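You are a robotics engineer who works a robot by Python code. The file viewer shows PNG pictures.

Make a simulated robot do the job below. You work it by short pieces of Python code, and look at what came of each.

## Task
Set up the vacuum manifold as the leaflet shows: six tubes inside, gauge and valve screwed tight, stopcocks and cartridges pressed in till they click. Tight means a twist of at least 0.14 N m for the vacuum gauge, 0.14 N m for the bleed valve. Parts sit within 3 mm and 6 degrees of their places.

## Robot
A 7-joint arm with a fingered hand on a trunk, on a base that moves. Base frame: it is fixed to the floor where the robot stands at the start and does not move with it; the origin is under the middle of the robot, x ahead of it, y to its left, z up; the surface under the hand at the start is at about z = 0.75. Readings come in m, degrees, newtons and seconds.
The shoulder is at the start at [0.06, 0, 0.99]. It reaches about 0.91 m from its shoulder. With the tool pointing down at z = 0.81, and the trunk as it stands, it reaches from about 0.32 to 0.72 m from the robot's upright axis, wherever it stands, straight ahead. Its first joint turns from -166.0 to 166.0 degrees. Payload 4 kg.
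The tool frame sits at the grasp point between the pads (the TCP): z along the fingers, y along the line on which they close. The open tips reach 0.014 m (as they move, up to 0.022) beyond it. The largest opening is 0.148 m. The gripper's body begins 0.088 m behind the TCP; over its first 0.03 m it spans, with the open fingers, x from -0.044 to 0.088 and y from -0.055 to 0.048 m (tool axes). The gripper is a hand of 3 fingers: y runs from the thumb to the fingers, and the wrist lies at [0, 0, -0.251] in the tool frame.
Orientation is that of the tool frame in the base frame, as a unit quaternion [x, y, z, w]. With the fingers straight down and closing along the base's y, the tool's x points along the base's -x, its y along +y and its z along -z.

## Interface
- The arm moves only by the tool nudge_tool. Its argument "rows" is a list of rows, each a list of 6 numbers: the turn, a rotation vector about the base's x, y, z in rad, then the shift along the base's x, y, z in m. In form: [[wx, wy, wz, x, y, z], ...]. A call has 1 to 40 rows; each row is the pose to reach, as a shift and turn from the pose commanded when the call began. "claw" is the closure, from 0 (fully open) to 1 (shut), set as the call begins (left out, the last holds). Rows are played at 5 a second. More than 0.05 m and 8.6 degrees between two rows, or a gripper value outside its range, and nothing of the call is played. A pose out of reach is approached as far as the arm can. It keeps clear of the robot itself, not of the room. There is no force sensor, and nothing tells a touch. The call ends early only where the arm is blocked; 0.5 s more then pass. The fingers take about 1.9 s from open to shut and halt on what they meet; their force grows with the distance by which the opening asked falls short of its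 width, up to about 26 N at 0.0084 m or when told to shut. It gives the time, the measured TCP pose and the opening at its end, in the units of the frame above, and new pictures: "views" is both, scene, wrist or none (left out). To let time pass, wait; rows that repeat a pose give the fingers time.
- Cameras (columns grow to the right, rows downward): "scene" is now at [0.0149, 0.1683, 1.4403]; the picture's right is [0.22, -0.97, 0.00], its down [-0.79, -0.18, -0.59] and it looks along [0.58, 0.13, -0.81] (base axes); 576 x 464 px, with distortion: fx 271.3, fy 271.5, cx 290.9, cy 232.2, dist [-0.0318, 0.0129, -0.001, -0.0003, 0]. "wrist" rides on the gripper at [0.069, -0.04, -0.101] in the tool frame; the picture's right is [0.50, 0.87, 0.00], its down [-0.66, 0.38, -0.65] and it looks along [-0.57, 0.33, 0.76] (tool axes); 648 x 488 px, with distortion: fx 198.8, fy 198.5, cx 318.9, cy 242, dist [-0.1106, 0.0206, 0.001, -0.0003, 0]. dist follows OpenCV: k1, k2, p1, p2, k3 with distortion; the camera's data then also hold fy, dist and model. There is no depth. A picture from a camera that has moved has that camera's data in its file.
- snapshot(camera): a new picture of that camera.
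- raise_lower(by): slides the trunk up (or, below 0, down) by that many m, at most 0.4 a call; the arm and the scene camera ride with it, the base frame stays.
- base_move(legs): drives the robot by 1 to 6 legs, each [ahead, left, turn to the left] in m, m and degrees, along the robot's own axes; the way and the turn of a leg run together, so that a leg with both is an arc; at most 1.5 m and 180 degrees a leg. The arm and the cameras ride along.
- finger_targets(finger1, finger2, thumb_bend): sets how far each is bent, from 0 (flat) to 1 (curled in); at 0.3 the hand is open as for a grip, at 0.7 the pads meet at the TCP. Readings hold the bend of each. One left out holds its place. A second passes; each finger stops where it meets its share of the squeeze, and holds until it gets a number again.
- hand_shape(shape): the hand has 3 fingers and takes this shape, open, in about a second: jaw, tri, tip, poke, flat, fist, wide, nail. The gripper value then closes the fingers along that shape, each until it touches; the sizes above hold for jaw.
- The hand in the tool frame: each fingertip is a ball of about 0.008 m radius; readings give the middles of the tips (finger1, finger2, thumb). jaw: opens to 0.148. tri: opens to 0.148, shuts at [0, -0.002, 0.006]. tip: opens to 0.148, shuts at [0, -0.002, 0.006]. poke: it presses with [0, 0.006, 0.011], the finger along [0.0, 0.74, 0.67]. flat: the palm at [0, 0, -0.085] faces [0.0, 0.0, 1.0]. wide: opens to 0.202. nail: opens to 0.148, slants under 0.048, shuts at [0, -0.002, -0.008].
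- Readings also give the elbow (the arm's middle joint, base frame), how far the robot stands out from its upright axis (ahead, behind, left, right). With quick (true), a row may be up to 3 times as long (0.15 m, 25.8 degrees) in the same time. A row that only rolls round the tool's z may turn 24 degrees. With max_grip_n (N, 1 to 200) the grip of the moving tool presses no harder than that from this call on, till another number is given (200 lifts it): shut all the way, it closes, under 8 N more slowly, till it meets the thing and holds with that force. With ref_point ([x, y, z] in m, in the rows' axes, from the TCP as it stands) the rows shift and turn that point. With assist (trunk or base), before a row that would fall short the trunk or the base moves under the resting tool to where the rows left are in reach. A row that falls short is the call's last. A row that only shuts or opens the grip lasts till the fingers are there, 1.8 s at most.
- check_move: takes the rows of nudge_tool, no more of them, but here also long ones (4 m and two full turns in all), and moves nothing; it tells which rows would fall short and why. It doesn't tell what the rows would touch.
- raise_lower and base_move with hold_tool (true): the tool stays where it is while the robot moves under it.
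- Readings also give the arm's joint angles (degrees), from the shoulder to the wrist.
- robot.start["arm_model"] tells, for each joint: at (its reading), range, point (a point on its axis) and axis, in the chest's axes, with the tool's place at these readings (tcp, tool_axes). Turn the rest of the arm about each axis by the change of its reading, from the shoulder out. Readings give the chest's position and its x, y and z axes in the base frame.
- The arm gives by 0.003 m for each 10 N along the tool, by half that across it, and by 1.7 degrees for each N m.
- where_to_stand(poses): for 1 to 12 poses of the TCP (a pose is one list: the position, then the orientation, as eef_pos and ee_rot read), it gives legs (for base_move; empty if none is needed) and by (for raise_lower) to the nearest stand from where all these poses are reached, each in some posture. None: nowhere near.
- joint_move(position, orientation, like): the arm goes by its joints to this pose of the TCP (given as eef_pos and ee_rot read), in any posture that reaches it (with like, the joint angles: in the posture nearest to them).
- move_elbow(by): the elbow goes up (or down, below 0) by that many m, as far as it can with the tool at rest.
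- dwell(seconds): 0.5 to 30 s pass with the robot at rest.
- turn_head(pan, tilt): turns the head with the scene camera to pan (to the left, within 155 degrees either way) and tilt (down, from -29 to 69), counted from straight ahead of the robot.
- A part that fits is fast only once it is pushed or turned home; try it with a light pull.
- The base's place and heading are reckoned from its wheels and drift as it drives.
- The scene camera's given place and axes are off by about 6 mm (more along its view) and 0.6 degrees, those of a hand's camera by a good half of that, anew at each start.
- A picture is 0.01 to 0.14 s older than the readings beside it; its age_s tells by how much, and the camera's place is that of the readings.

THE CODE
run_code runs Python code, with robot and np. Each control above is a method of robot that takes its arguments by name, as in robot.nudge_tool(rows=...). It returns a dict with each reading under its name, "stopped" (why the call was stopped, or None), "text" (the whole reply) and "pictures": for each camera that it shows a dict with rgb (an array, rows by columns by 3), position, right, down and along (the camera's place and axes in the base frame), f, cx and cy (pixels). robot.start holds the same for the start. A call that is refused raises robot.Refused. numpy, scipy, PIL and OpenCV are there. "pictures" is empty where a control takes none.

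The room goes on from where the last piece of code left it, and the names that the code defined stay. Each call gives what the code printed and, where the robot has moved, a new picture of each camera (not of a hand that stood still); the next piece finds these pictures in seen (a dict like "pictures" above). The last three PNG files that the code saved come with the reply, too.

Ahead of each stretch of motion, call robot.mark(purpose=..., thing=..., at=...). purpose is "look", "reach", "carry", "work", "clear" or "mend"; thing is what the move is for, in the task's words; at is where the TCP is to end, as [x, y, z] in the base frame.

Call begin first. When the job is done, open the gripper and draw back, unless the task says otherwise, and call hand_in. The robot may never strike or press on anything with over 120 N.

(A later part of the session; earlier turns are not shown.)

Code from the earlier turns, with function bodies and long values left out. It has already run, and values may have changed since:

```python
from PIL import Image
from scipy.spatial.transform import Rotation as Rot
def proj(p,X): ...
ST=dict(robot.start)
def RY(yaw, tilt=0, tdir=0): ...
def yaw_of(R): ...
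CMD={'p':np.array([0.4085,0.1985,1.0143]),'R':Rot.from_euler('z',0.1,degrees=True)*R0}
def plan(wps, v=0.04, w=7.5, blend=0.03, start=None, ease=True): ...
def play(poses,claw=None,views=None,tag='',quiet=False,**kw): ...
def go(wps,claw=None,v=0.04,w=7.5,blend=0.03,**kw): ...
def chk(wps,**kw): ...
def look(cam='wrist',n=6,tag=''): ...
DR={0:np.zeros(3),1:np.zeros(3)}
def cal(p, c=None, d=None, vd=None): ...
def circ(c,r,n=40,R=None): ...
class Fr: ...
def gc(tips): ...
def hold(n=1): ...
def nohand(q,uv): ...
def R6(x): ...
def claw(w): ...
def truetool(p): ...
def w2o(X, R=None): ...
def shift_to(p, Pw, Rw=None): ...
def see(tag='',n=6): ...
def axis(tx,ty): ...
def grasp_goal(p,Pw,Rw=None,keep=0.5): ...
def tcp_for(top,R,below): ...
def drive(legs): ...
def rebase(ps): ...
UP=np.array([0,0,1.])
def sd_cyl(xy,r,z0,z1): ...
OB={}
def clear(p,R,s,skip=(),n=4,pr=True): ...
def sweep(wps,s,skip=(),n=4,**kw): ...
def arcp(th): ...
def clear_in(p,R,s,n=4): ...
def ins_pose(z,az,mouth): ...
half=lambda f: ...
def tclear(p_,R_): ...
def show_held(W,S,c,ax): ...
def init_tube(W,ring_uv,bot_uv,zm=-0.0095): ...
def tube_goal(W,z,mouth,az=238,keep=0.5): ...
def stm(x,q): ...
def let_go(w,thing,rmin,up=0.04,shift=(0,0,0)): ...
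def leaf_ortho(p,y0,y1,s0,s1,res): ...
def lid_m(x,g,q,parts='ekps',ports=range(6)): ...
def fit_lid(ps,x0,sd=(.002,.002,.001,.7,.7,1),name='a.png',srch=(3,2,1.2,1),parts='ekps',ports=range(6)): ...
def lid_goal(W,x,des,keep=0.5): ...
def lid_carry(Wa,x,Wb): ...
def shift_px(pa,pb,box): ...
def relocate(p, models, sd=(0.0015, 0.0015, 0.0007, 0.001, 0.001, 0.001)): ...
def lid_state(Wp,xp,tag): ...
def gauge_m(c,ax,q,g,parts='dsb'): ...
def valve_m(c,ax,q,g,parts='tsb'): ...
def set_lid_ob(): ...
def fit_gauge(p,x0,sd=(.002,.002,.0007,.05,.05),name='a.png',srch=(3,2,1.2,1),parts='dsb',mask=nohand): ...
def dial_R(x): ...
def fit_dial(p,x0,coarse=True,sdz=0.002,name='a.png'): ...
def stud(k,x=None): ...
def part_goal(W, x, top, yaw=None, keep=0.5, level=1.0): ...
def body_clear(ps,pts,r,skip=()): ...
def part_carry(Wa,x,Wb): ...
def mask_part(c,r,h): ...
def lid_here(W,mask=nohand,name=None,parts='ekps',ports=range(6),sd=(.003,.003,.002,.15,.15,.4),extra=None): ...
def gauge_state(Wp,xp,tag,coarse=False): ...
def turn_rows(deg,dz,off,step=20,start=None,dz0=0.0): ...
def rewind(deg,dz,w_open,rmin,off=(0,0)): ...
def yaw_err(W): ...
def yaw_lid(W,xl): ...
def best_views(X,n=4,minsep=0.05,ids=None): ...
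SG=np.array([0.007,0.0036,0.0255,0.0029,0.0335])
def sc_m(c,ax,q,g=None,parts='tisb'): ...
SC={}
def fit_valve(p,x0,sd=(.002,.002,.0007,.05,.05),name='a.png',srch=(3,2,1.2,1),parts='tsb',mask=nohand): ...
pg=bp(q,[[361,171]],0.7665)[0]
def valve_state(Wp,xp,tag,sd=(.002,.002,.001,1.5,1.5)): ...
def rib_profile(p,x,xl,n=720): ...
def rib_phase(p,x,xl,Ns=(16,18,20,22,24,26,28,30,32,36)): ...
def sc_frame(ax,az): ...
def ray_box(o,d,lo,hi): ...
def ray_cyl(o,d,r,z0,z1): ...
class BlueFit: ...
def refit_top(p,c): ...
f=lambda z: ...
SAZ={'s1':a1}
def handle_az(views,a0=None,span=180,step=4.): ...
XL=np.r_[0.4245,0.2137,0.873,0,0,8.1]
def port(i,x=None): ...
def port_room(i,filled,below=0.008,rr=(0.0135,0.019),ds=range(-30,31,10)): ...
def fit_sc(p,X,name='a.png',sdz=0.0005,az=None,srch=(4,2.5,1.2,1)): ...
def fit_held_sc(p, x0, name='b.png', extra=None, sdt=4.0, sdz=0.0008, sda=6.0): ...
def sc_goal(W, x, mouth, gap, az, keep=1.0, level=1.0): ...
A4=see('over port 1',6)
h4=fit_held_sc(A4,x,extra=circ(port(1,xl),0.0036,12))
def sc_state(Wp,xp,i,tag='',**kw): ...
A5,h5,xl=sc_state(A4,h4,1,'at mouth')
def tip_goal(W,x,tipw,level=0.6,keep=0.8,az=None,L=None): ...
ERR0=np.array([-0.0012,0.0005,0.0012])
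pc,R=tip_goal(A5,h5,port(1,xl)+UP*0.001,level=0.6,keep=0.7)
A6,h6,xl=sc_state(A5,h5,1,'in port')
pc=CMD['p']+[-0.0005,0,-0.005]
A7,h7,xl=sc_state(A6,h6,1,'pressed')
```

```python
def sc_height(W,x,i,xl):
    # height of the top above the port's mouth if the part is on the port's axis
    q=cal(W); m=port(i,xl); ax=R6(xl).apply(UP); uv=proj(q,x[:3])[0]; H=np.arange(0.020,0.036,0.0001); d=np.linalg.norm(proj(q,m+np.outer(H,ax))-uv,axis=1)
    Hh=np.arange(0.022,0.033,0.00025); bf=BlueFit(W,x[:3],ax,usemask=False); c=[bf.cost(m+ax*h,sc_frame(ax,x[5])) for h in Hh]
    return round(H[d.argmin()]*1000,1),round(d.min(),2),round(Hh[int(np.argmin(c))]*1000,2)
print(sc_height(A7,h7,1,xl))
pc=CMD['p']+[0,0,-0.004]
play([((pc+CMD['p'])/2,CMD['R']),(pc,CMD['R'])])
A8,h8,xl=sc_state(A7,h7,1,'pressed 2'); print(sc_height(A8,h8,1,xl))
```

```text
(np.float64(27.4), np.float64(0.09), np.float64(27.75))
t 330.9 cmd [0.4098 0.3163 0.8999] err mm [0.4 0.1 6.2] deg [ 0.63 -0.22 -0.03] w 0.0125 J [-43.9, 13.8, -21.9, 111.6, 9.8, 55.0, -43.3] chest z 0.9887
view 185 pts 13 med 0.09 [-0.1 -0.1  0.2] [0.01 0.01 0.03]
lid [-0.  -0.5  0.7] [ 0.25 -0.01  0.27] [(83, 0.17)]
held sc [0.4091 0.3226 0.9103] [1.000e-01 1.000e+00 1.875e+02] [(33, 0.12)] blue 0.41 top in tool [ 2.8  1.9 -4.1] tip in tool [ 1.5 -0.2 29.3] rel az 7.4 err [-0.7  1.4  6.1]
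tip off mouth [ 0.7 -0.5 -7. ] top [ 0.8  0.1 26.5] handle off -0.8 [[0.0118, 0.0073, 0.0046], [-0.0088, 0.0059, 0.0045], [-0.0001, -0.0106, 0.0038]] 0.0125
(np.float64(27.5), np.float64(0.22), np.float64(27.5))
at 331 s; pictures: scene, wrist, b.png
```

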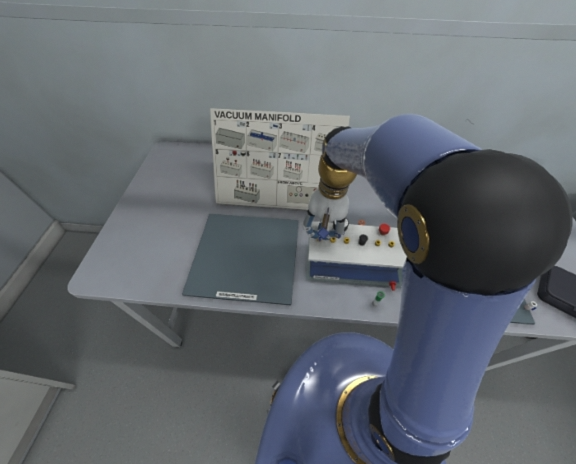

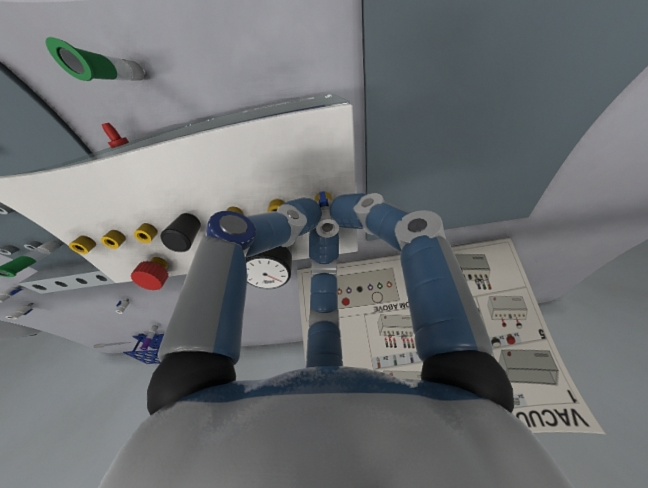

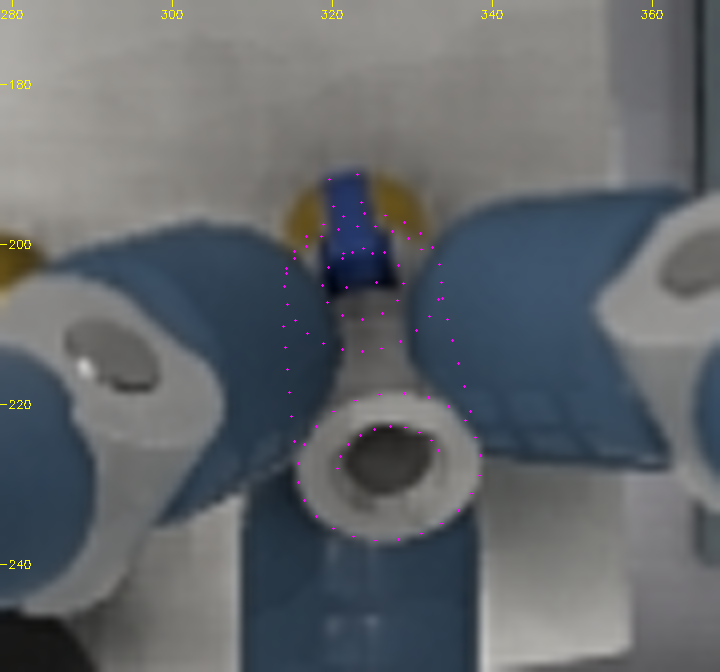

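```python
pc=CMD['p']+[0,0,0.009]
robot.mark(purpose='work',thing='stopcock',at=pc.tolist())
play([(CMD['p']+UP*0.005,CMD['R']),(pc,CMD['R'])])
def sc_state2(Wp,xp,i,tag=''):
    W=see(tag,6); x=part_carry(Wp,xp,W); xl=lid_here(W,mask_part(x[:3],0.012,0.03),None,sd=(.003,.003,.003,.6,.6,.4)); x=fit_held_sc(W,x,extra=np.r_[circ(port(i,xl),0.007,24)],sdz=0.0015)
    print('port',((port(i,xl)-port(i))*1000).round(1),'top',((x[:3]-port(i,xl))*1000).round(1),'handle off %.1f'%((x[5]-xl[5])%360-180),'height',sc_height(W,x,i,xl),ST['fingertips'],ST['width']); return W,x,xl
A9,h9,xl=sc_state2(A8,h8,1,'pulled')
```

```text
t 331.8 cmd [0.4098 0.3163 0.9089] err mm [-0.9  0.9 -0.4] deg [ 0.44 -0.05 -0.03] w 0.0111 J [-44.0, 13.4, -21.9, 111.3, 9.3, 55.9, -42.8] chest z 0.9881
view 186 pts 13 med 0.10 [-1.3  1.  -0.2] [0.02 0.02 0.02]
lid [-0.2 -0.7  1.2] [ 0.59 -0.03  0.37] [(83, 0.22)]
held sc [0.4081 0.3221 0.9125] [ -0.6   0.9 187.4] [(30, 0.2)] blue 0.46 top in tool [ 3.   1.4 -3. ] tip in tool [ 1.4 -0.2 30.4] rel az 7.3 err [-1.3  1.   0.4]
port [-0.9 -0.9  2.4] top [ 0.1 -0.1 27.4] handle off -1.0 height (np.float64(27.5), np.float64(0.3), np.float64(27.5)) [[0.0118, 0.0073, 0.0046], [-0.0087, 0.0061, 0.0049], [0.0003, -0.0102, 0.005]] 0.0111
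at 332 s; pictures: scene, wrist, b.png
```

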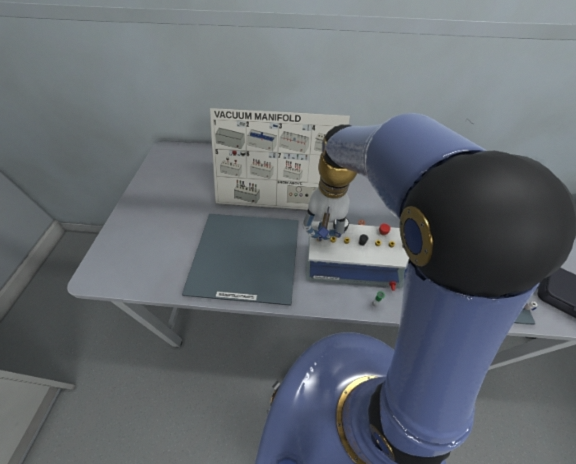

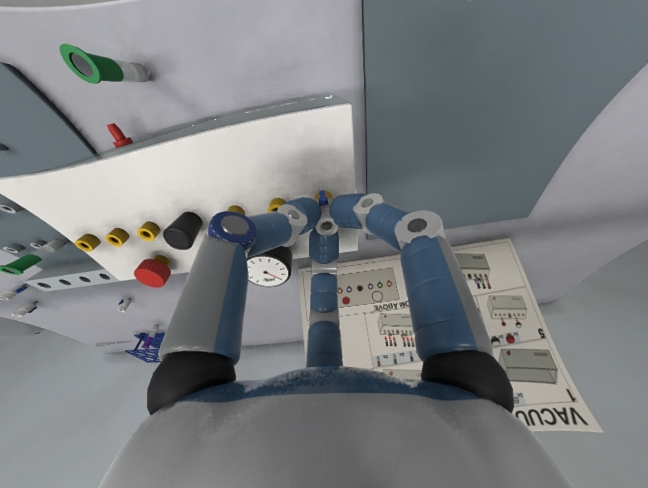

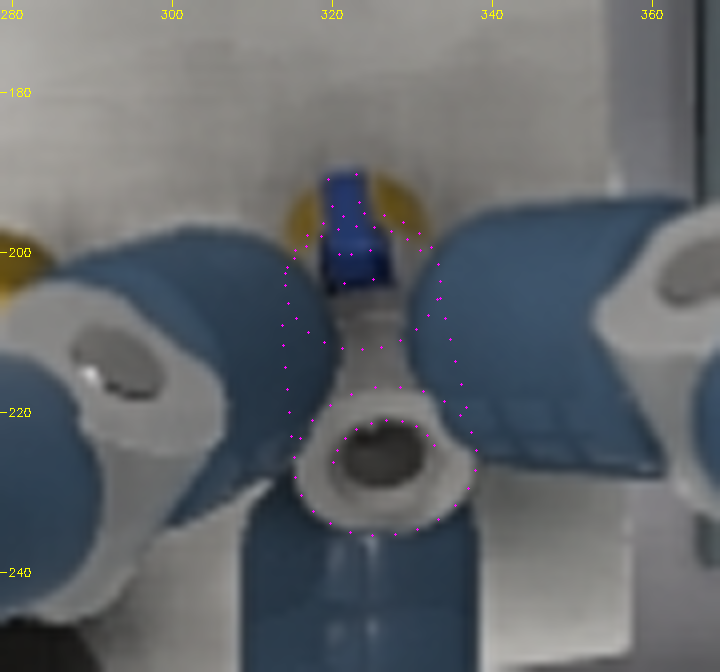

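```python
HS=0.0275
def port_room(i,filled,below=0.007,rr=(0.0125,0.018),ds=range(-30,31,10)):
    tmp=[j for j in filled if 't%d'%j not in OB]
    for j in tmp: OB['t%d'%j]=sd_cyl(port(j)[:2],0.007,0.88,port(j)[2]+HS)
    for d in ds:
        R=RY(XL[5]-30+d); P=tcp_for(port(i)+UP*HS,R,below); print('  port',i,filled,d,[clear(P,R,s,skip=('port%d'%i,),pr=False)[:2] for s in rr])
    for j in tmp: OB.pop('t%d'%j)
OB['t1']=sd_cyl(port(1)[:2],0.007,0.88,port(1)[2]+HS)
port_room(2,[1],ds=(5,10,15,20)); port_room(3,[1,2],ds=(-10,-5,0))
yw=SAZ['s5']-210+15; Rw=RY(yw); Pv,R1=w2o(tcp_for(SC['s5'],Rw,0.007),Rw); print(yw)
OB.pop('peg'); OB['peg']=sd_cyl(pg[:2],0.0037,0.75,0.767)
p1=CMD['p']-UP*0.002
wps=[(p1+UP*0.045,CMD['R']),(np.array([0.42,0.04,0.95]),RY(-5)),(Pv+[0,0.03,0.10],RY(yw-5)),(Pv+UP*0.035,R1)]
print(chk(wps+[(Pv,R1)])); sweep(wps+[(Pv,R1)],0.022,skip=('t1','s5'))
```

```text
port 2 [1] 5 [[(-0.4, 'gauge', 'f2tip'), (5.0, 't1', 'f1tip')], [(-2.8, 'gauge', 'f2tip'), (4.3, 't1', 'f1tip')]]
  port 2 [1] 10 [[(0.8, 'gauge', 'f2tip'), (6.8, 't1', 'f1tip')], [(-1.2, 'gauge', 'f2tip'), (6.4, 't1', 'f1tip')]]
  port 2 [1] 15 [[(2.1, 'gauge', 'f2tip'), (8.8, 't1', 'f1tip')], [(0.4, 'gauge', 'f2tip'), (8.6, 't1', 'f1tip')]]
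  port 2 [1] 20 [[(3.5, 'gauge', 'f2tip'), (10.8, 't1', 'f1tip')], [(2.2, 'gauge', 'f2tip'), (10.8, 't1', 'f1tip')]]
  port 3 [1, 2] -10 [[(0.0, 't2', 'f1tip'), (0.8, 'gauge', 'f2tip')], [(-2.2, 't2', 'f1tip'), (-1.2, 'gauge', 'f2tip')]]
  port 3 [1, 2] -5 [[(-0.3, 'gauge', 'f2tip'), (1.5, 't2', 'f1tip')], [(-2.7, 'gauge', 'f2tip'), (-0.2, 't2', 'f1tip')]]
  port 3 [1, 2] 0 [[(-1.3, 'gauge', 'f2tip'), (3.2, 't2', 'f1tip')], [(-4.1, 'gauge', 'f2tip'), (2.0, 't2', 'f1tip')]]
49.332726234850384
every row is in reach
fingertips at the last pose, as now bent (base frame): [[0.381, -0.259, 0.788], [0.395, -0.244, 0.788], [0.401, -0.261, 0.788]]
[(17.9, 'tray', 'f1tip', 0.99), (18.1, 'gauge', 'f2tip', 0.0), (19.3, 'port2', 'thtip', 0.0), (20.6, 'port1', 'f1tip', 0.0)]
at 332 s; pictures: scene, wrist
```

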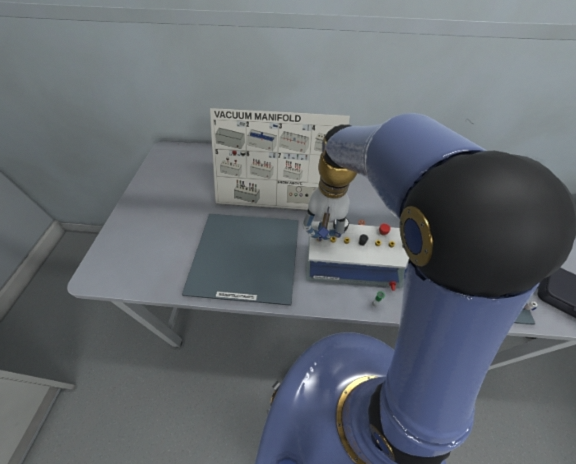

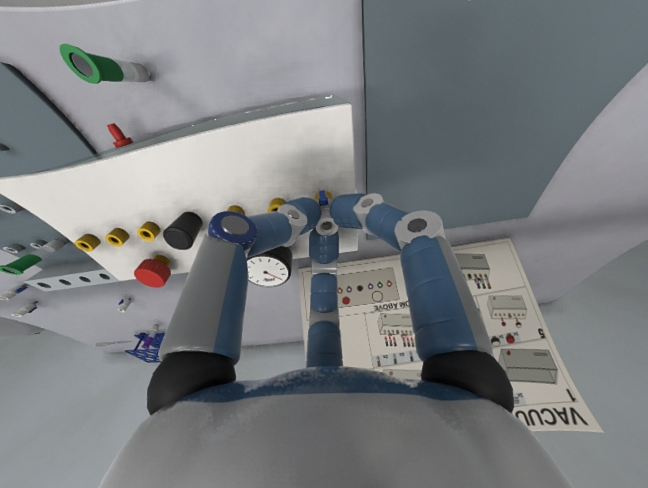

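```python
yw=SAZ['s5']-210-15; Rw=RY(yw); Pv,R1=w2o(tcp_for(SC['s5'],Rw,0.007),Rw)
ok=let_go(0.029,'stopcock',0.0175,shift=(0,0,-0.002))
if ok:
    wps=[(CMD['p']+UP*0.04,CMD['R']),(np.array([0.42,0.04,0.945]),RY(-10)),(Pv+[0,0.03,0.10],RY(yw-3)),(Pv+UP*0.035,R1)]
    sweep(wps+[(Pv,R1)],0.022,skip=('t1','s5'))
    robot.mark(purpose='reach',thing='stopcock',at=Pv.tolist())
    go(wps)
    A1=see('over s5'); xs1=fit_sc(A1,SC['s5']); a,cst,im=handle_az([(A1,xs1,UP,False)],SAZ['s5'],30); print(a,cst); Image.fromarray(im).save('b.png')
```

```text
let go [[0.0162, 0.0098, 0.0054], [-0.0142, 0.0082, 0.0055], [-0.0001, -0.017, 0.0055]] 0.0175
wider [[0.0226, 0.0117, 0.0064], [-0.0214, 0.0139, 0.0048], [-0.0005, -0.0251, 0.0064]] 0.0254
[(17.3, 'gauge', 'f2tip', 0.0), (17.5, 'port2', 'thtip', 0.0), (17.9, 'tray', 'f1tip', 0.99), (18.7, 'port1', 'f1tip', 0.0)]
t 337.6 cmd [ 0.394  -0.2551  0.8266] err mm [ 0.2 -0.6 -0.1] deg [0.3  0.28 0.36] w 0.0339 J [36.8, 39.6, -17.7, 86.2, 13.4, 56.6, -167.8] chest z 0.9884
view 187 pts 4 med 0.38 [-1.5  0.4 -0.4] [0.01 0.07 0.07]
sc [ 0.3973 -0.253   0.7934] [(52, 0.25)] in tool [-1.8 -1.4 32. ] err [-1.3  0.6 -1.2]
250.42400171834007 0.14469694396342458
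at 338 s; pictures: scene, wrist, a.png, b.png
```

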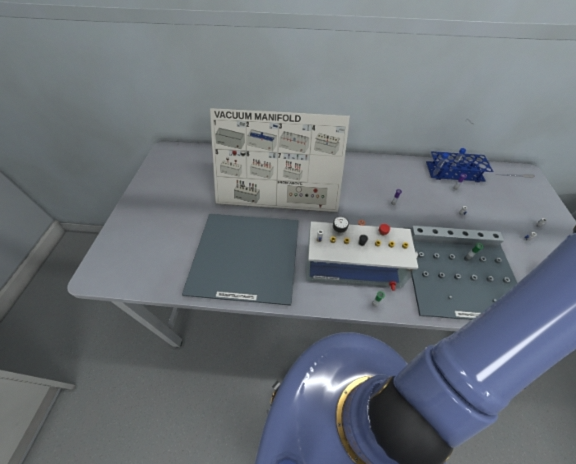

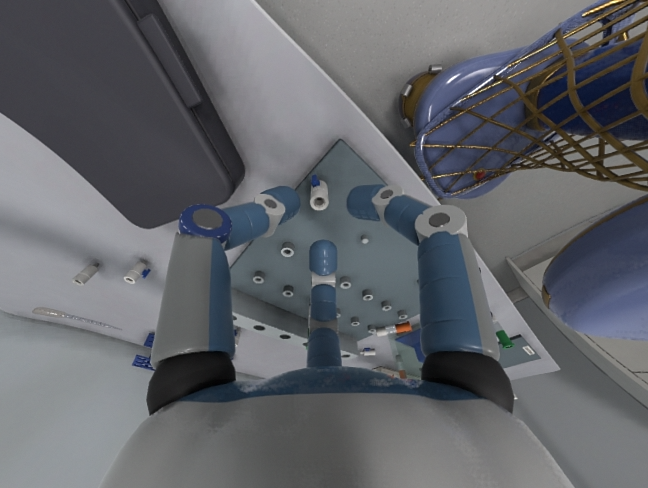

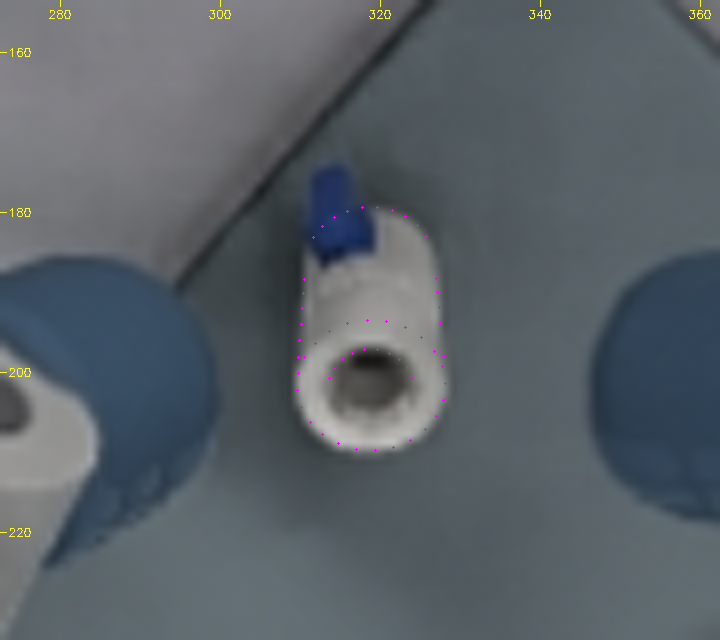

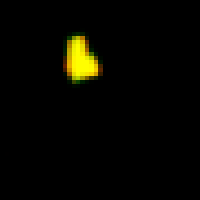

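```python
def pick_sc(A1,xs1,az,rel,below=0.0075,w=0.008,Rw=None,keep=0.6):
    Rw=RY(az-210-rel) if Rw is None else Rw
    pc,R=grasp_goal(A1,tcp_for(xs1,Rw,below)-Rw.apply([0.0008,0.0006,0]),Rw,keep=keep)
    robot.mark(purpose='reach',thing='stopcock',at=pc.tolist())
    go([(pc+UP*0.018,R),(pc,R)],v=0.012,blend=0.005,claw=claw(0.028),max_grip_n=200)
    for it in range(3):
        A2=see('at stopcock',6); x2=fit_sc(A2,xs1); tp,tR=truetool(A2); m=tR.inv().apply(x2-[0,0,below]-tp)-[0.0005,0.0005,0.0053]; print('miss',(m*1000).round(1))
        if np.hypot(*m[:2])<0.0019 and abs(m[2])<0.002: break
        if it==2 or np.hypot(*m[:2])>0.006: print('OFF CENTRE, not closed'); return None,None
        pc,R=grasp_goal(A2,tcp_for(x2,tR,below)-tR.apply([0.0005,0.0005,0]),None,keep=0.9); play([(pc,R)])
    a,cst,im=handle_az([(A2,x2,UP,False)],az,12); print('handle',round(a,1),round(cst,2)); a=az+0.5*((a-az+180)%360-180) if cst<1.5 else az
    r=play(hold(1),claw=claw(w),max_grip_n=200); print(r['fingertips'],gc(r['fingertips']),r['width'])
    A3=see('gripped',6); return A3,fit_held_sc(A3,np.r_[x2+UP*0.001,0,0,a],sda=3.0)
A3,h3=pick_sc(A1,xs1,250.4,14)
```

```text
t 338.8 cmd [ 0.3965 -0.2556  0.7919] err mm [ 0.4 -0.1  0.1] deg [0.17 0.18 0.18] w 0.028 J [43.1, 41.7, -8.0, 87.6, 6.9, 51.2, -169.7] chest z 0.9896
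view 188 pts 2 med 0.42 [-0.5  0.1 -0.3] [0.01 0.04 0.04]
sc [ 0.3973 -0.2534  0.7935] [(52, 0.15)] in tool [ 1.  -0.8 -2.3] err [-1.2  1.2 -0.7]
miss [ 0.5 -1.3 -0.1]
handle 249.9 0.29
t 340.1 cmd [ 0.3965 -0.2556  0.7919] err mm [ 0.5 -0.3  0.3] deg [0.06 0.15 0.18] w 0.0113 J [43.1, 41.6, -8.0, 87.6, 7.0, 51.1, -169.7] chest z 0.9896
[[0.0105, 0.0065, 0.0047], [-0.0099, 0.0064, 0.0051], [0.0005, -0.0127, 0.0044]] (array([ 0.00033362, -0.00040918]), np.float64(0.012291947171734274)) 0.0113
view 189 pts 1 med 1.29 [-0.  -0.5 -0.2] [-0.01  0.02  0.01]
held sc [ 0.3967 -0.2532  0.7945] [-2.000e-01  1.200e+00  2.496e+02] [(34, 0.14)] blue 0.44 top in tool [ 1.6  0.7 -3.1] tip in tool [ 1.8  0.1 30.4] rel az 13.4 err [-0.6  0.4 -0.5]
at 340 s; pictures: scene, wrist, a.png, b.png
```

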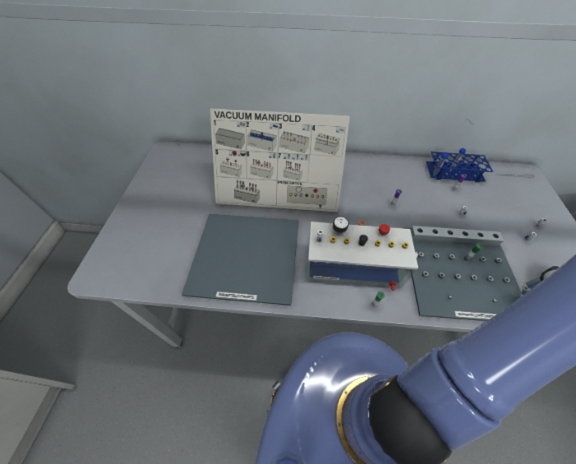

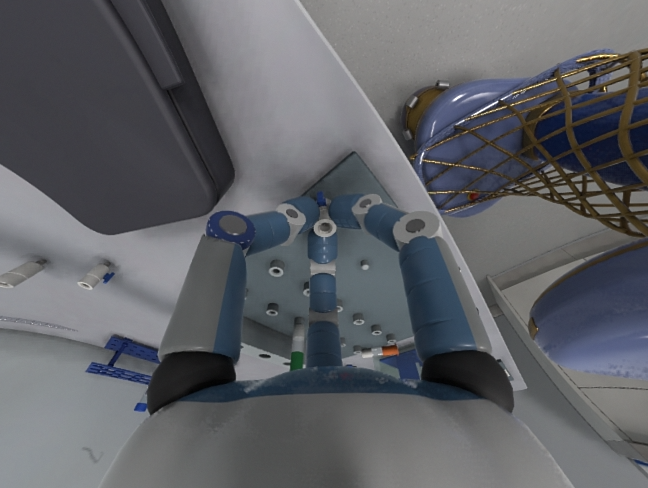

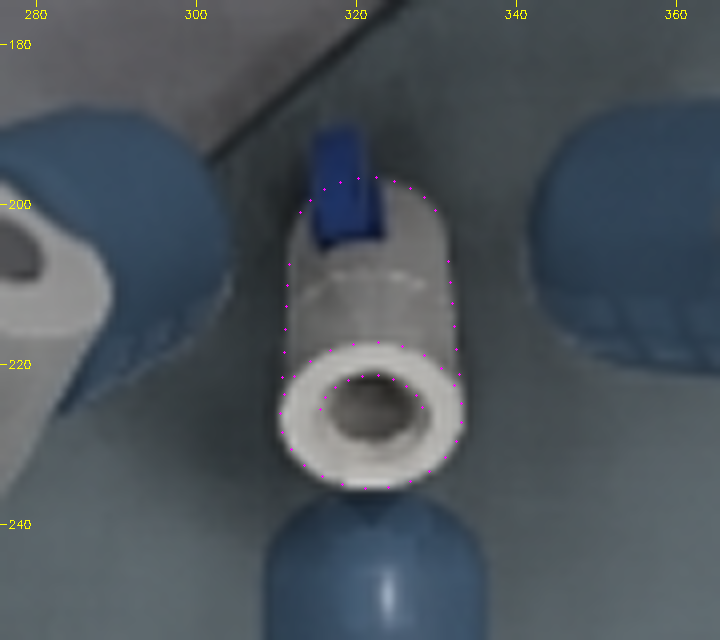

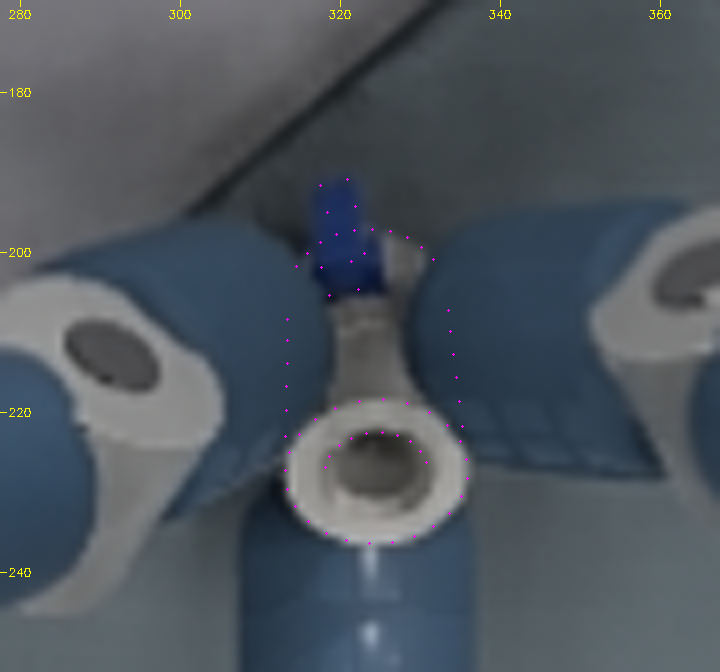

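```python
def carry_sc(A3,h3,i,via,gap=0.005,skip=()):
    pc,R=sc_goal(A3,h3,port(i),gap,XL[5]+180); pc=pc-ERR0+(w2o(truetool(A3)[0])-A3['cmd'][0])*0  # keep=1 in sc_goal drops the present error
    pc,R=sc_goal(A3,h3,port(i),gap,XL[5]+180,keep=0.0); pc=pc-ERR0
    y0=yaw_of(CMD['R']); y1=yaw_of(R); dy=(y1-y0+180)%360-180 if via[-1] is None or True else 0
    wps=[(np.array(p_,float),Rot.from_rotvec((R*CMD['R'].inv()).as_rotvec()*f)*CMD['R']) for p_,f in via]+[(pc+UP*0.028,R),(pc,R,0.012)]
    sweep(wps,0.0125,skip=skip); print(sorted(body_clear(plan(wps,v=0.01,w=2)[8:-4],np.array([[0,0,0.022]]),0.012,skip=skip+('port%d'%i,)))[:2]); t=chk(wps); print(t[:60],pc,y1)
    if not t.startswith('every'): return None
    robot.mark(purpose='carry',thing='stopcock',at=pc.tolist()); go(wps); return True
p0=CMD['p'].copy()
if carry_sc(A3,h3,3,[(p0+UP*0.07,0.0),([0.40,-0.05,0.93],0.4),([0.405,0.17,0.955],0.9)],skip=('s5',)):
    OB.pop('s5'); A4,h4,xl=sc_state(A3,h3,3,'over port 3',sda=3.0)
```

```text
[(6.3, 'gauge', 'f2tip', 0.99), (14.6, 'knob', 'thtip', 0.99), (20.0, 'port3', 'f1tip', 0.99), (24.2, 'tray', 'f1tip', 0.0)]
[(17, 'knob'), (18, 'knob')]
every row is in reach
fingertips at the last pose, as now be [0.41934447 0.24917167 0.91686169] -35.57539159152081
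t 344.3 cmd [0.4193 0.2492 0.9169] err mm [ 1.2 -2.   1.3] deg [0.16 0.04 0.56] w 0.0116 J [-0.6, 9.9, 17.3, 113.6, -3.1, 55.9, -35.7] chest z 0.9876
view 190 pts 16 med 0.13 [-1.2 -0.6  1. ] [-0.02  0.03 -0.05]
lid [-0.5 -0.8  0.1] [ 0.21 -0.09 -0.06] [(81, 0.26)]
held sc [0.4204 0.2529 0.9212] [ -0.9   1.5 188.4] [(34, 0.25)] blue 0.59 top in tool [ 2.3  1.6 -2.8] tip in tool [ 1.6  0.5 30.7] rel az 13.4 err [ 0.5 -1.   1.6]
tip off mouth [ 2.5 -0.5  4.8] top [ 2.   0.4 38.3] handle off 0.4 [[0.0118, 0.0064, 0.0055], [-0.0099, 0.0064, 0.0051], [-0.0003, -0.0106, 0.004]] 0.0116
at 344 s; pictures: scene, wrist, b.png
```

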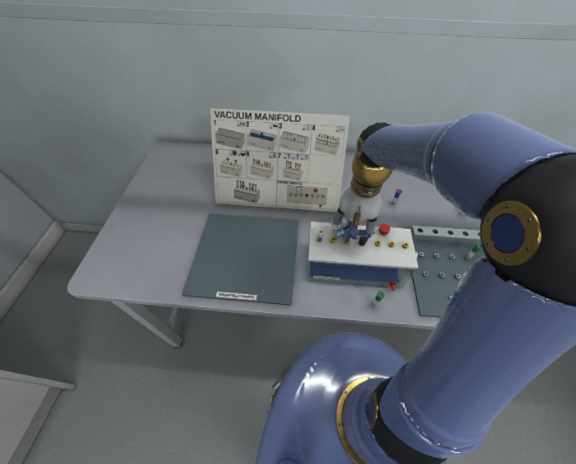

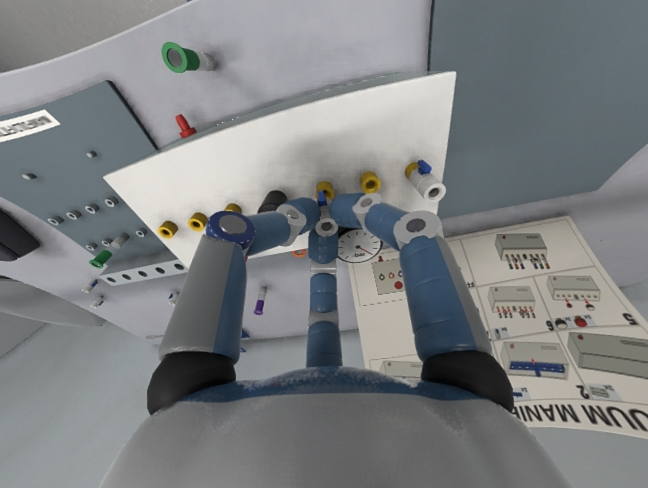

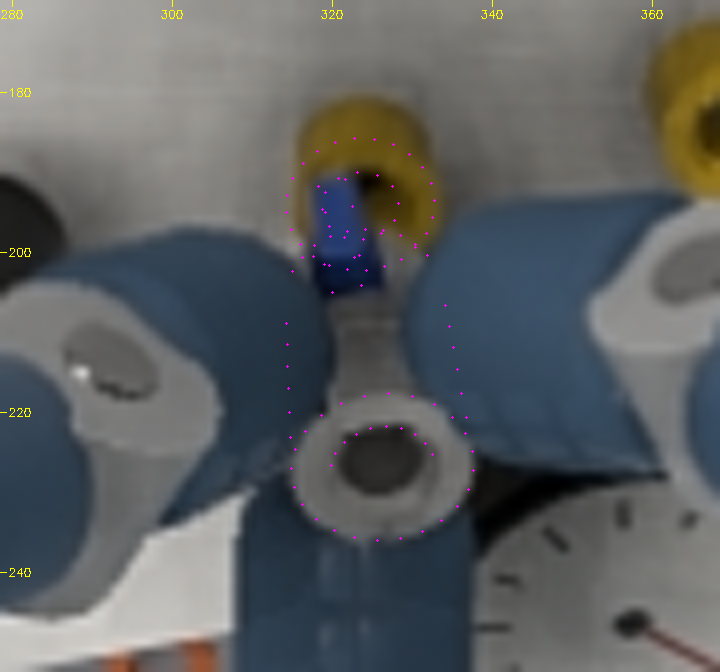

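```python
def insert_sc(A4,h4,xl,i):
    pc,R=tip_goal(A4,h4,port(i,xl)+[0.0004,-0.0003,0.0015],level=0.6,keep=0.75,az=xl[5]+180); print((pc-CMD['p'])*1000)
    robot.mark(purpose='carry',thing='stopcock',at=(pc-UP*0.0055).tolist())
    play([(pc,R),(pc-UP*0.002,R),(pc-UP*0.0055,R)])
    return sc_state(A4,h4,i,'in port',sda=3.0)
A6,h6,xl=insert_sc(A4,h4,xl,3)
```

```text
[-1.40876749 -0.72530403 -3.22766696]
t 345.3 cmd [0.4179 0.2484 0.9081] err mm [ 1.7 -0.7  1.4] deg [ 0.29 -0.21  0.34] w 0.0117 J [-0.1, 10.4, 17.2, 114.8, -2.0, 54.2, -36.4] chest z 0.9875
view 191 pts 14 med 0.16 [-0.9 -0.   0.8] [ 0.    0.02 -0.01]
lid [-0.8 -1.   0.2] [ 0.35 -0.24  0.  ] [(67, 0.25)]
held sc [0.4196 0.2527 0.9118] [  1.9  -1.5 187.2] [(32, 0.13)] blue 0.43 top in tool [ 1.5  1.9 -2.4] tip in tool [ 2.7  0.9 31. ] rel az 12.7 err [ 0.2 -0.2  1.2]
tip off mouth [ 0.4  1.4 -4.8] top [ 1.5  0.5 28.7] handle off -0.9 [[0.0113, 0.0075, 0.005], [-0.0099, 0.0064, 0.0051], [-0.0003, -0.0106, 0.004]] 0.0117
at 345 s; pictures: scene, wrist, b.png
```

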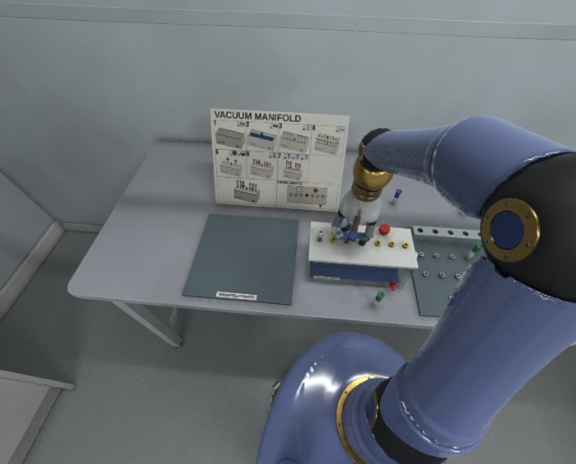

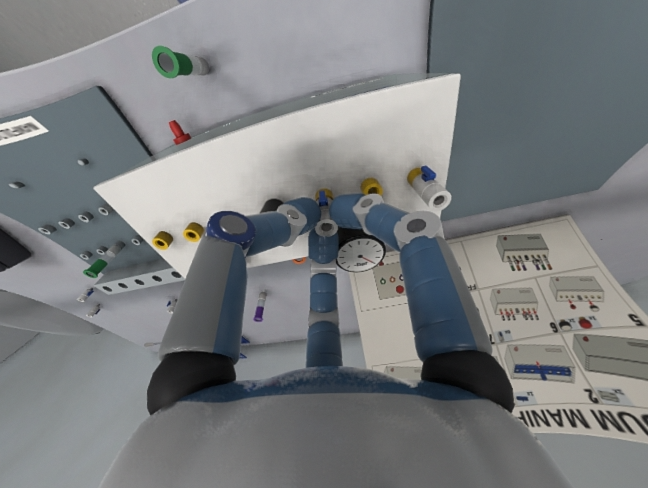

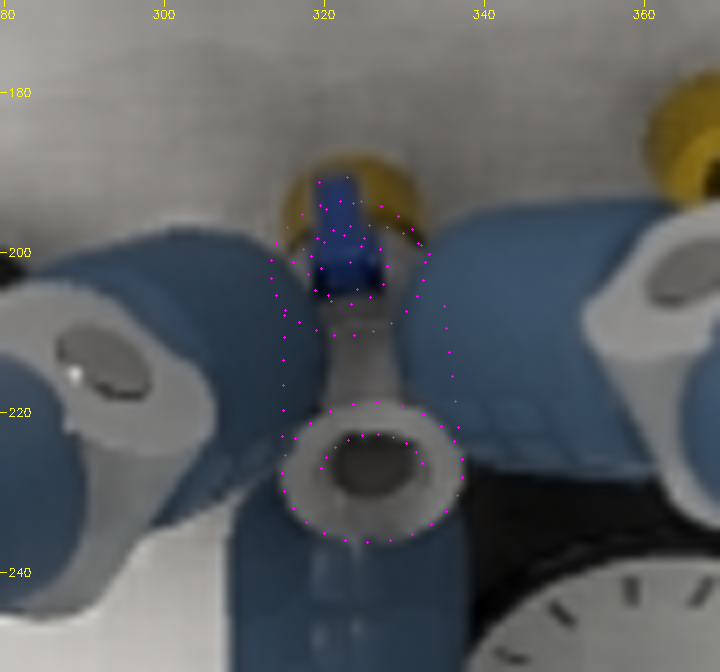

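```python
def press_pull(A6,h6,xl,i,press=0.0080,pull=0.0):
    d=(h6[:3]-port(i,xl)); lat=-np.r_[np.clip((d[:2]-[0.0006,0])*0.6,-0.001,0.001),0]; dz=d[2]-0.029
    p0=CMD['p']+lat-UP*dz; R=CMD['R']
    robot.mark(purpose='work',thing='stopcock',at=(p0-UP*press).tolist())
    play([(p0-UP*press*0.35,R),(p0-UP*press*0.7,R),(p0-UP*press,R)])
    play([(p0-UP*press*0.4,R),(p0+UP*pull,R)])
    return sc_state2(A6,h6,i,'pulled')
A9,h9,xl=press_pull(A6,h6,xl,3,pull=0.0005)
```

```text
t 346.3 cmd [0.4174 0.2481 0.9005] err mm [-0.3 -0.4  4.7] deg [ 0.4  -0.6   0.34] w 0.0113 J [-0.2, 10.4, 17.2, 115.6, -2.1, 53.1, -36.2] chest z 0.9877
t 347.2 cmd [0.4174 0.2481 0.909 ] err mm [-0.8  1.5 -0.8] deg [ 0.36 -0.35  0.45] w 0.012 J [-0.3, 10.0, 17.3, 115.3, -2.0, 53.9, -36.1] chest z 0.9874
view 192 pts 14 med 0.16 [-1.7  0.3 -0.9] [0.04 0.05 0.  ]
lid [-1.5 -0.1  1.7] [ 0.98 -0.44  0.34] [(59, 0.18)]
held sc [0.4169 0.2543 0.9121] [ -0.3  -1.1 188.8] [(31, 0.26)] blue 0.56 top in tool [ 2.5  1.7 -3.3] tip in tool [ 2.5  1.3 30.2] rel az 14.3 err [-1.1  1.3 -0.2]
port [-1.8 -0.3  2.4] top [-0.2  1.3 27. ] handle off 0.4 height (np.float64(26.8), np.float64(2.93), np.float64(24.5)) [[0.0113, 0.0075, 0.005], [-0.0087, 0.0059, 0.0057], [-0.0001, -0.009, 0.004]] 0.012
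at 347 s; pictures: scene, wrist, b.png
```

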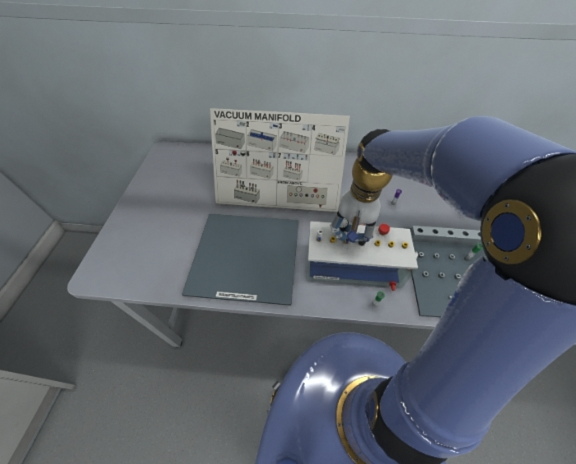

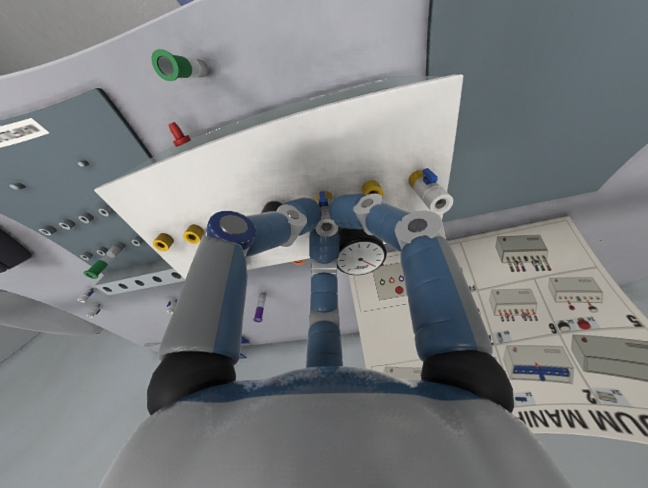

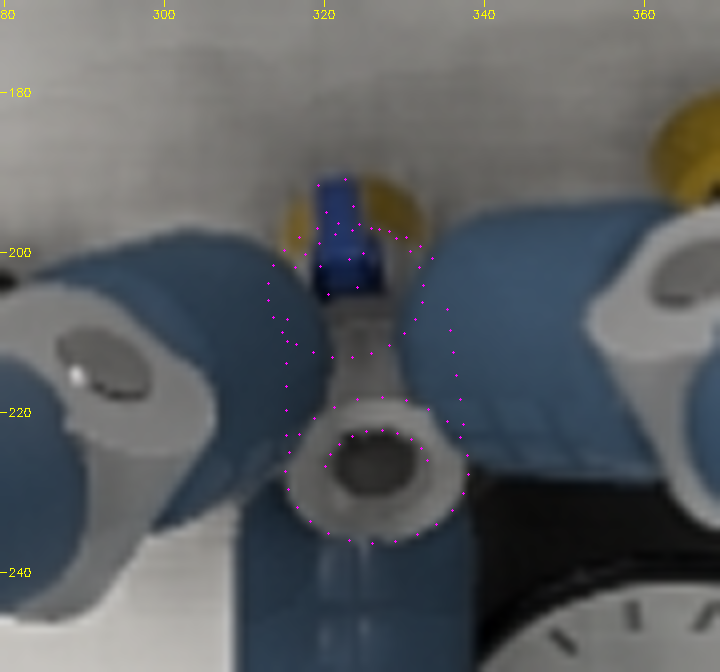

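```python
OB['t3']=sd_cyl(port(3)[:2],0.007,0.88,port(3)[2]+HS)
ok=let_go(0.029,'stopcock',0.0163,shift=(-0.0008,-0.0005,-0.0025))
if ok:
    p0=CMD['p'].copy(); wps=[(p0+UP*0.03,CMD['R']),(p0+[0.0,0.0,0.065],RY(-30))]
    robot.mark(purpose='clear',thing='stopcock',at=wps[-1][0].tolist()); go(wps)
    Wc=see('two stopcocks'); xl=lid_here(Wc,nohand,'a.png')
    print(ST['chest position'],ST['robot x, y, heading'],ST['stands out'],DR)
```

```text
let go [[0.0137, 0.0079, 0.0054], [-0.012, 0.0073, 0.0051], [0.0001, -0.0139, 0.004]] 0.0146
wider [[0.0216, 0.0129, 0.0054], [-0.0219, 0.0125, 0.0058], [0.0001, -0.0244, 0.0059]] 0.0249
t 349.9 cmd [0.4166 0.2476 0.9715] err mm [ 0.3 -0.1  1. ] deg [ 0.3  -0.2   0.34] w 0.0353 J [0.1, 6.2, 17.8, 107.8, -1.8, 65.9, -42.1] chest z 0.9875
view 193 pts 14 med 0.10 [-1.7 -0.2  0.4] [-0.02  0.08 -0.01]
lid [-0.8  0.4  0.1] [ 0.08 -0.01  0.31] [(112, 0.25)]
[-0.0103, 0.1382, 0.9875] [-0.0113, 0.1374, -0.4] [0.492, 0.296, 0.34, 0.275] {0: array([-0.00072001, -0.00079128,  0.00021583]), 1: array([0., 0., 0.]), 2: array([-0.00164082, -0.00198234,  0.00205298]), 3: array([0.00178084, 0.00138779, 0.00185857])}
at 350 s; pictures: scene, wrist, a.png
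```

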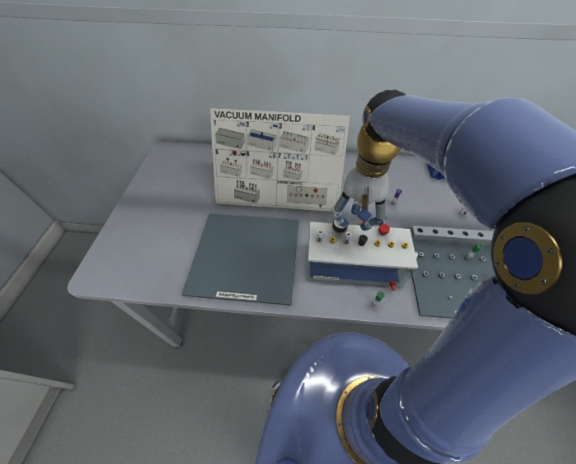

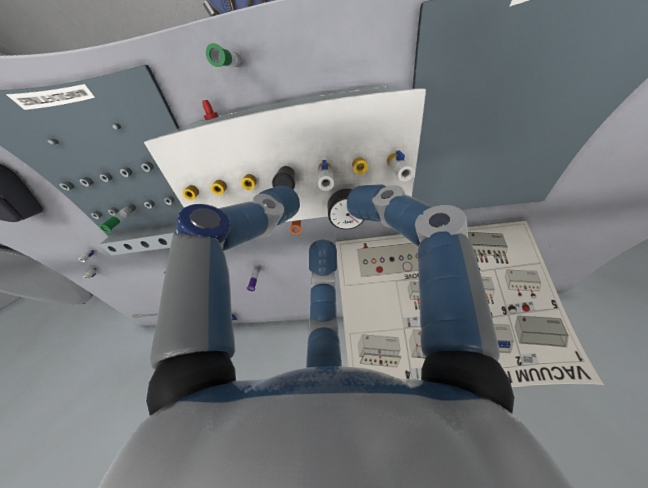

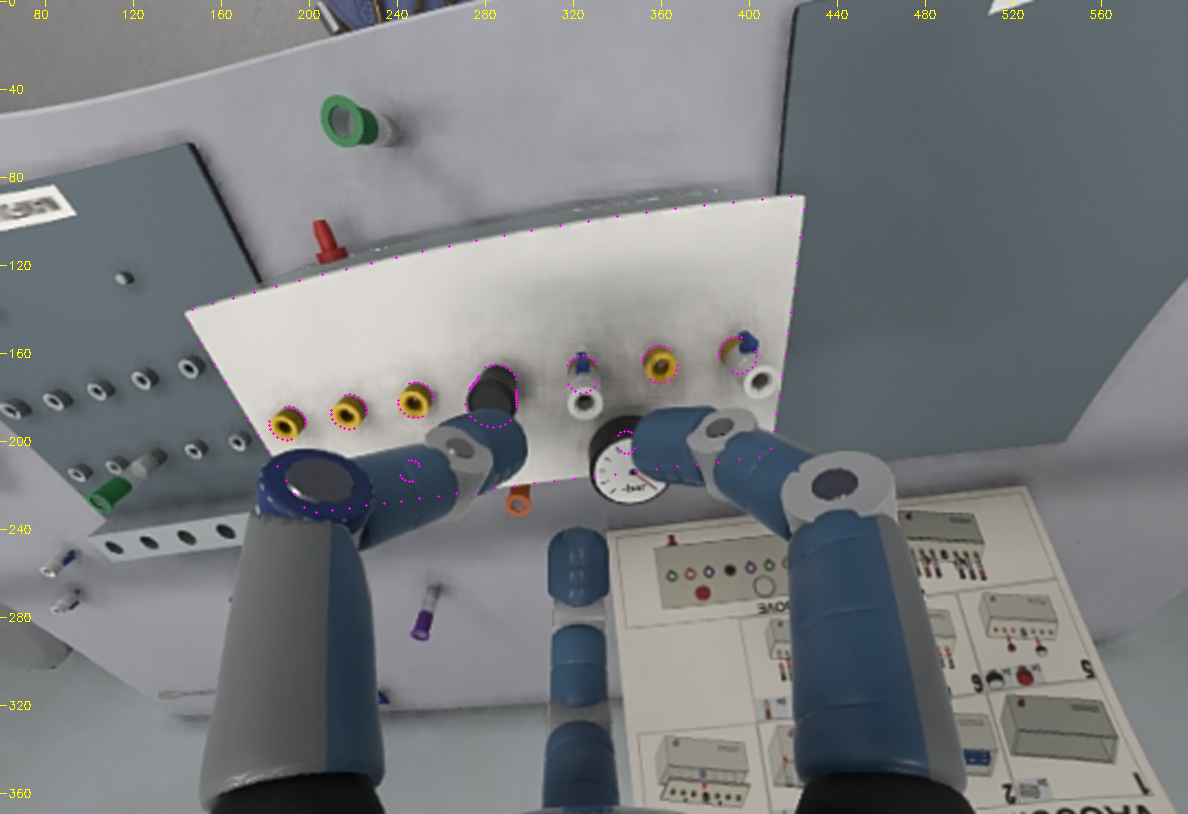

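```python
XL=np.r_[0.4238,0.2140,0.873,0,0,8.35]; LF=set_lid_ob()
OB['gauge']=sd_cyl(stud(1)[:2],0.0198,0.873,0.9052); OB['valve']=sd_cyl(stud(-1)[:2],0.0135,0.873,0.8965)
for j in (1,3): OB['t%d'%j]=sd_cyl(port(j)[:2],0.007,0.88,port(j)[2]+HS)
robot.mark(purpose='reach',thing='stopcock',at=(CMD['p']+[0.045,-0.285,0]).tolist())
drive([[0.045,-0.285,0]])
Wa=look('wrist');Sa=look('scene');rebase([Wa,Sa]); xl=lid_here(Wa,nohand,'a.png')
```

```text
stopped None chest [ 0.0322 -0.1507  0.9895] dyaw axes 0.01 ee -0.11 [0.0304, -0.1517, -0.4]
cmd vs eef [ 0.  -1.  -0.6] [ 0.41 -0.23  0.23]
[32, 39] [ 0.7 -1.2] 0.28
[32, 39] [ 0.7 -1.2] 0.28
view 194 pts 32 med 0.11 [-0.3 -0.3  1.1] [ 0.08 -0.05 -0.14]
view 195 pts 39 med 0.09 [-0.2 -0.2  0.1] [ 0.01  0.01 -0.06]
lid [-0.7 -0.5  1.4] [-0.26  0.1   0.03] [(121, 0.24)]
at 352 s; pictures: scene, wrist, a.png
```

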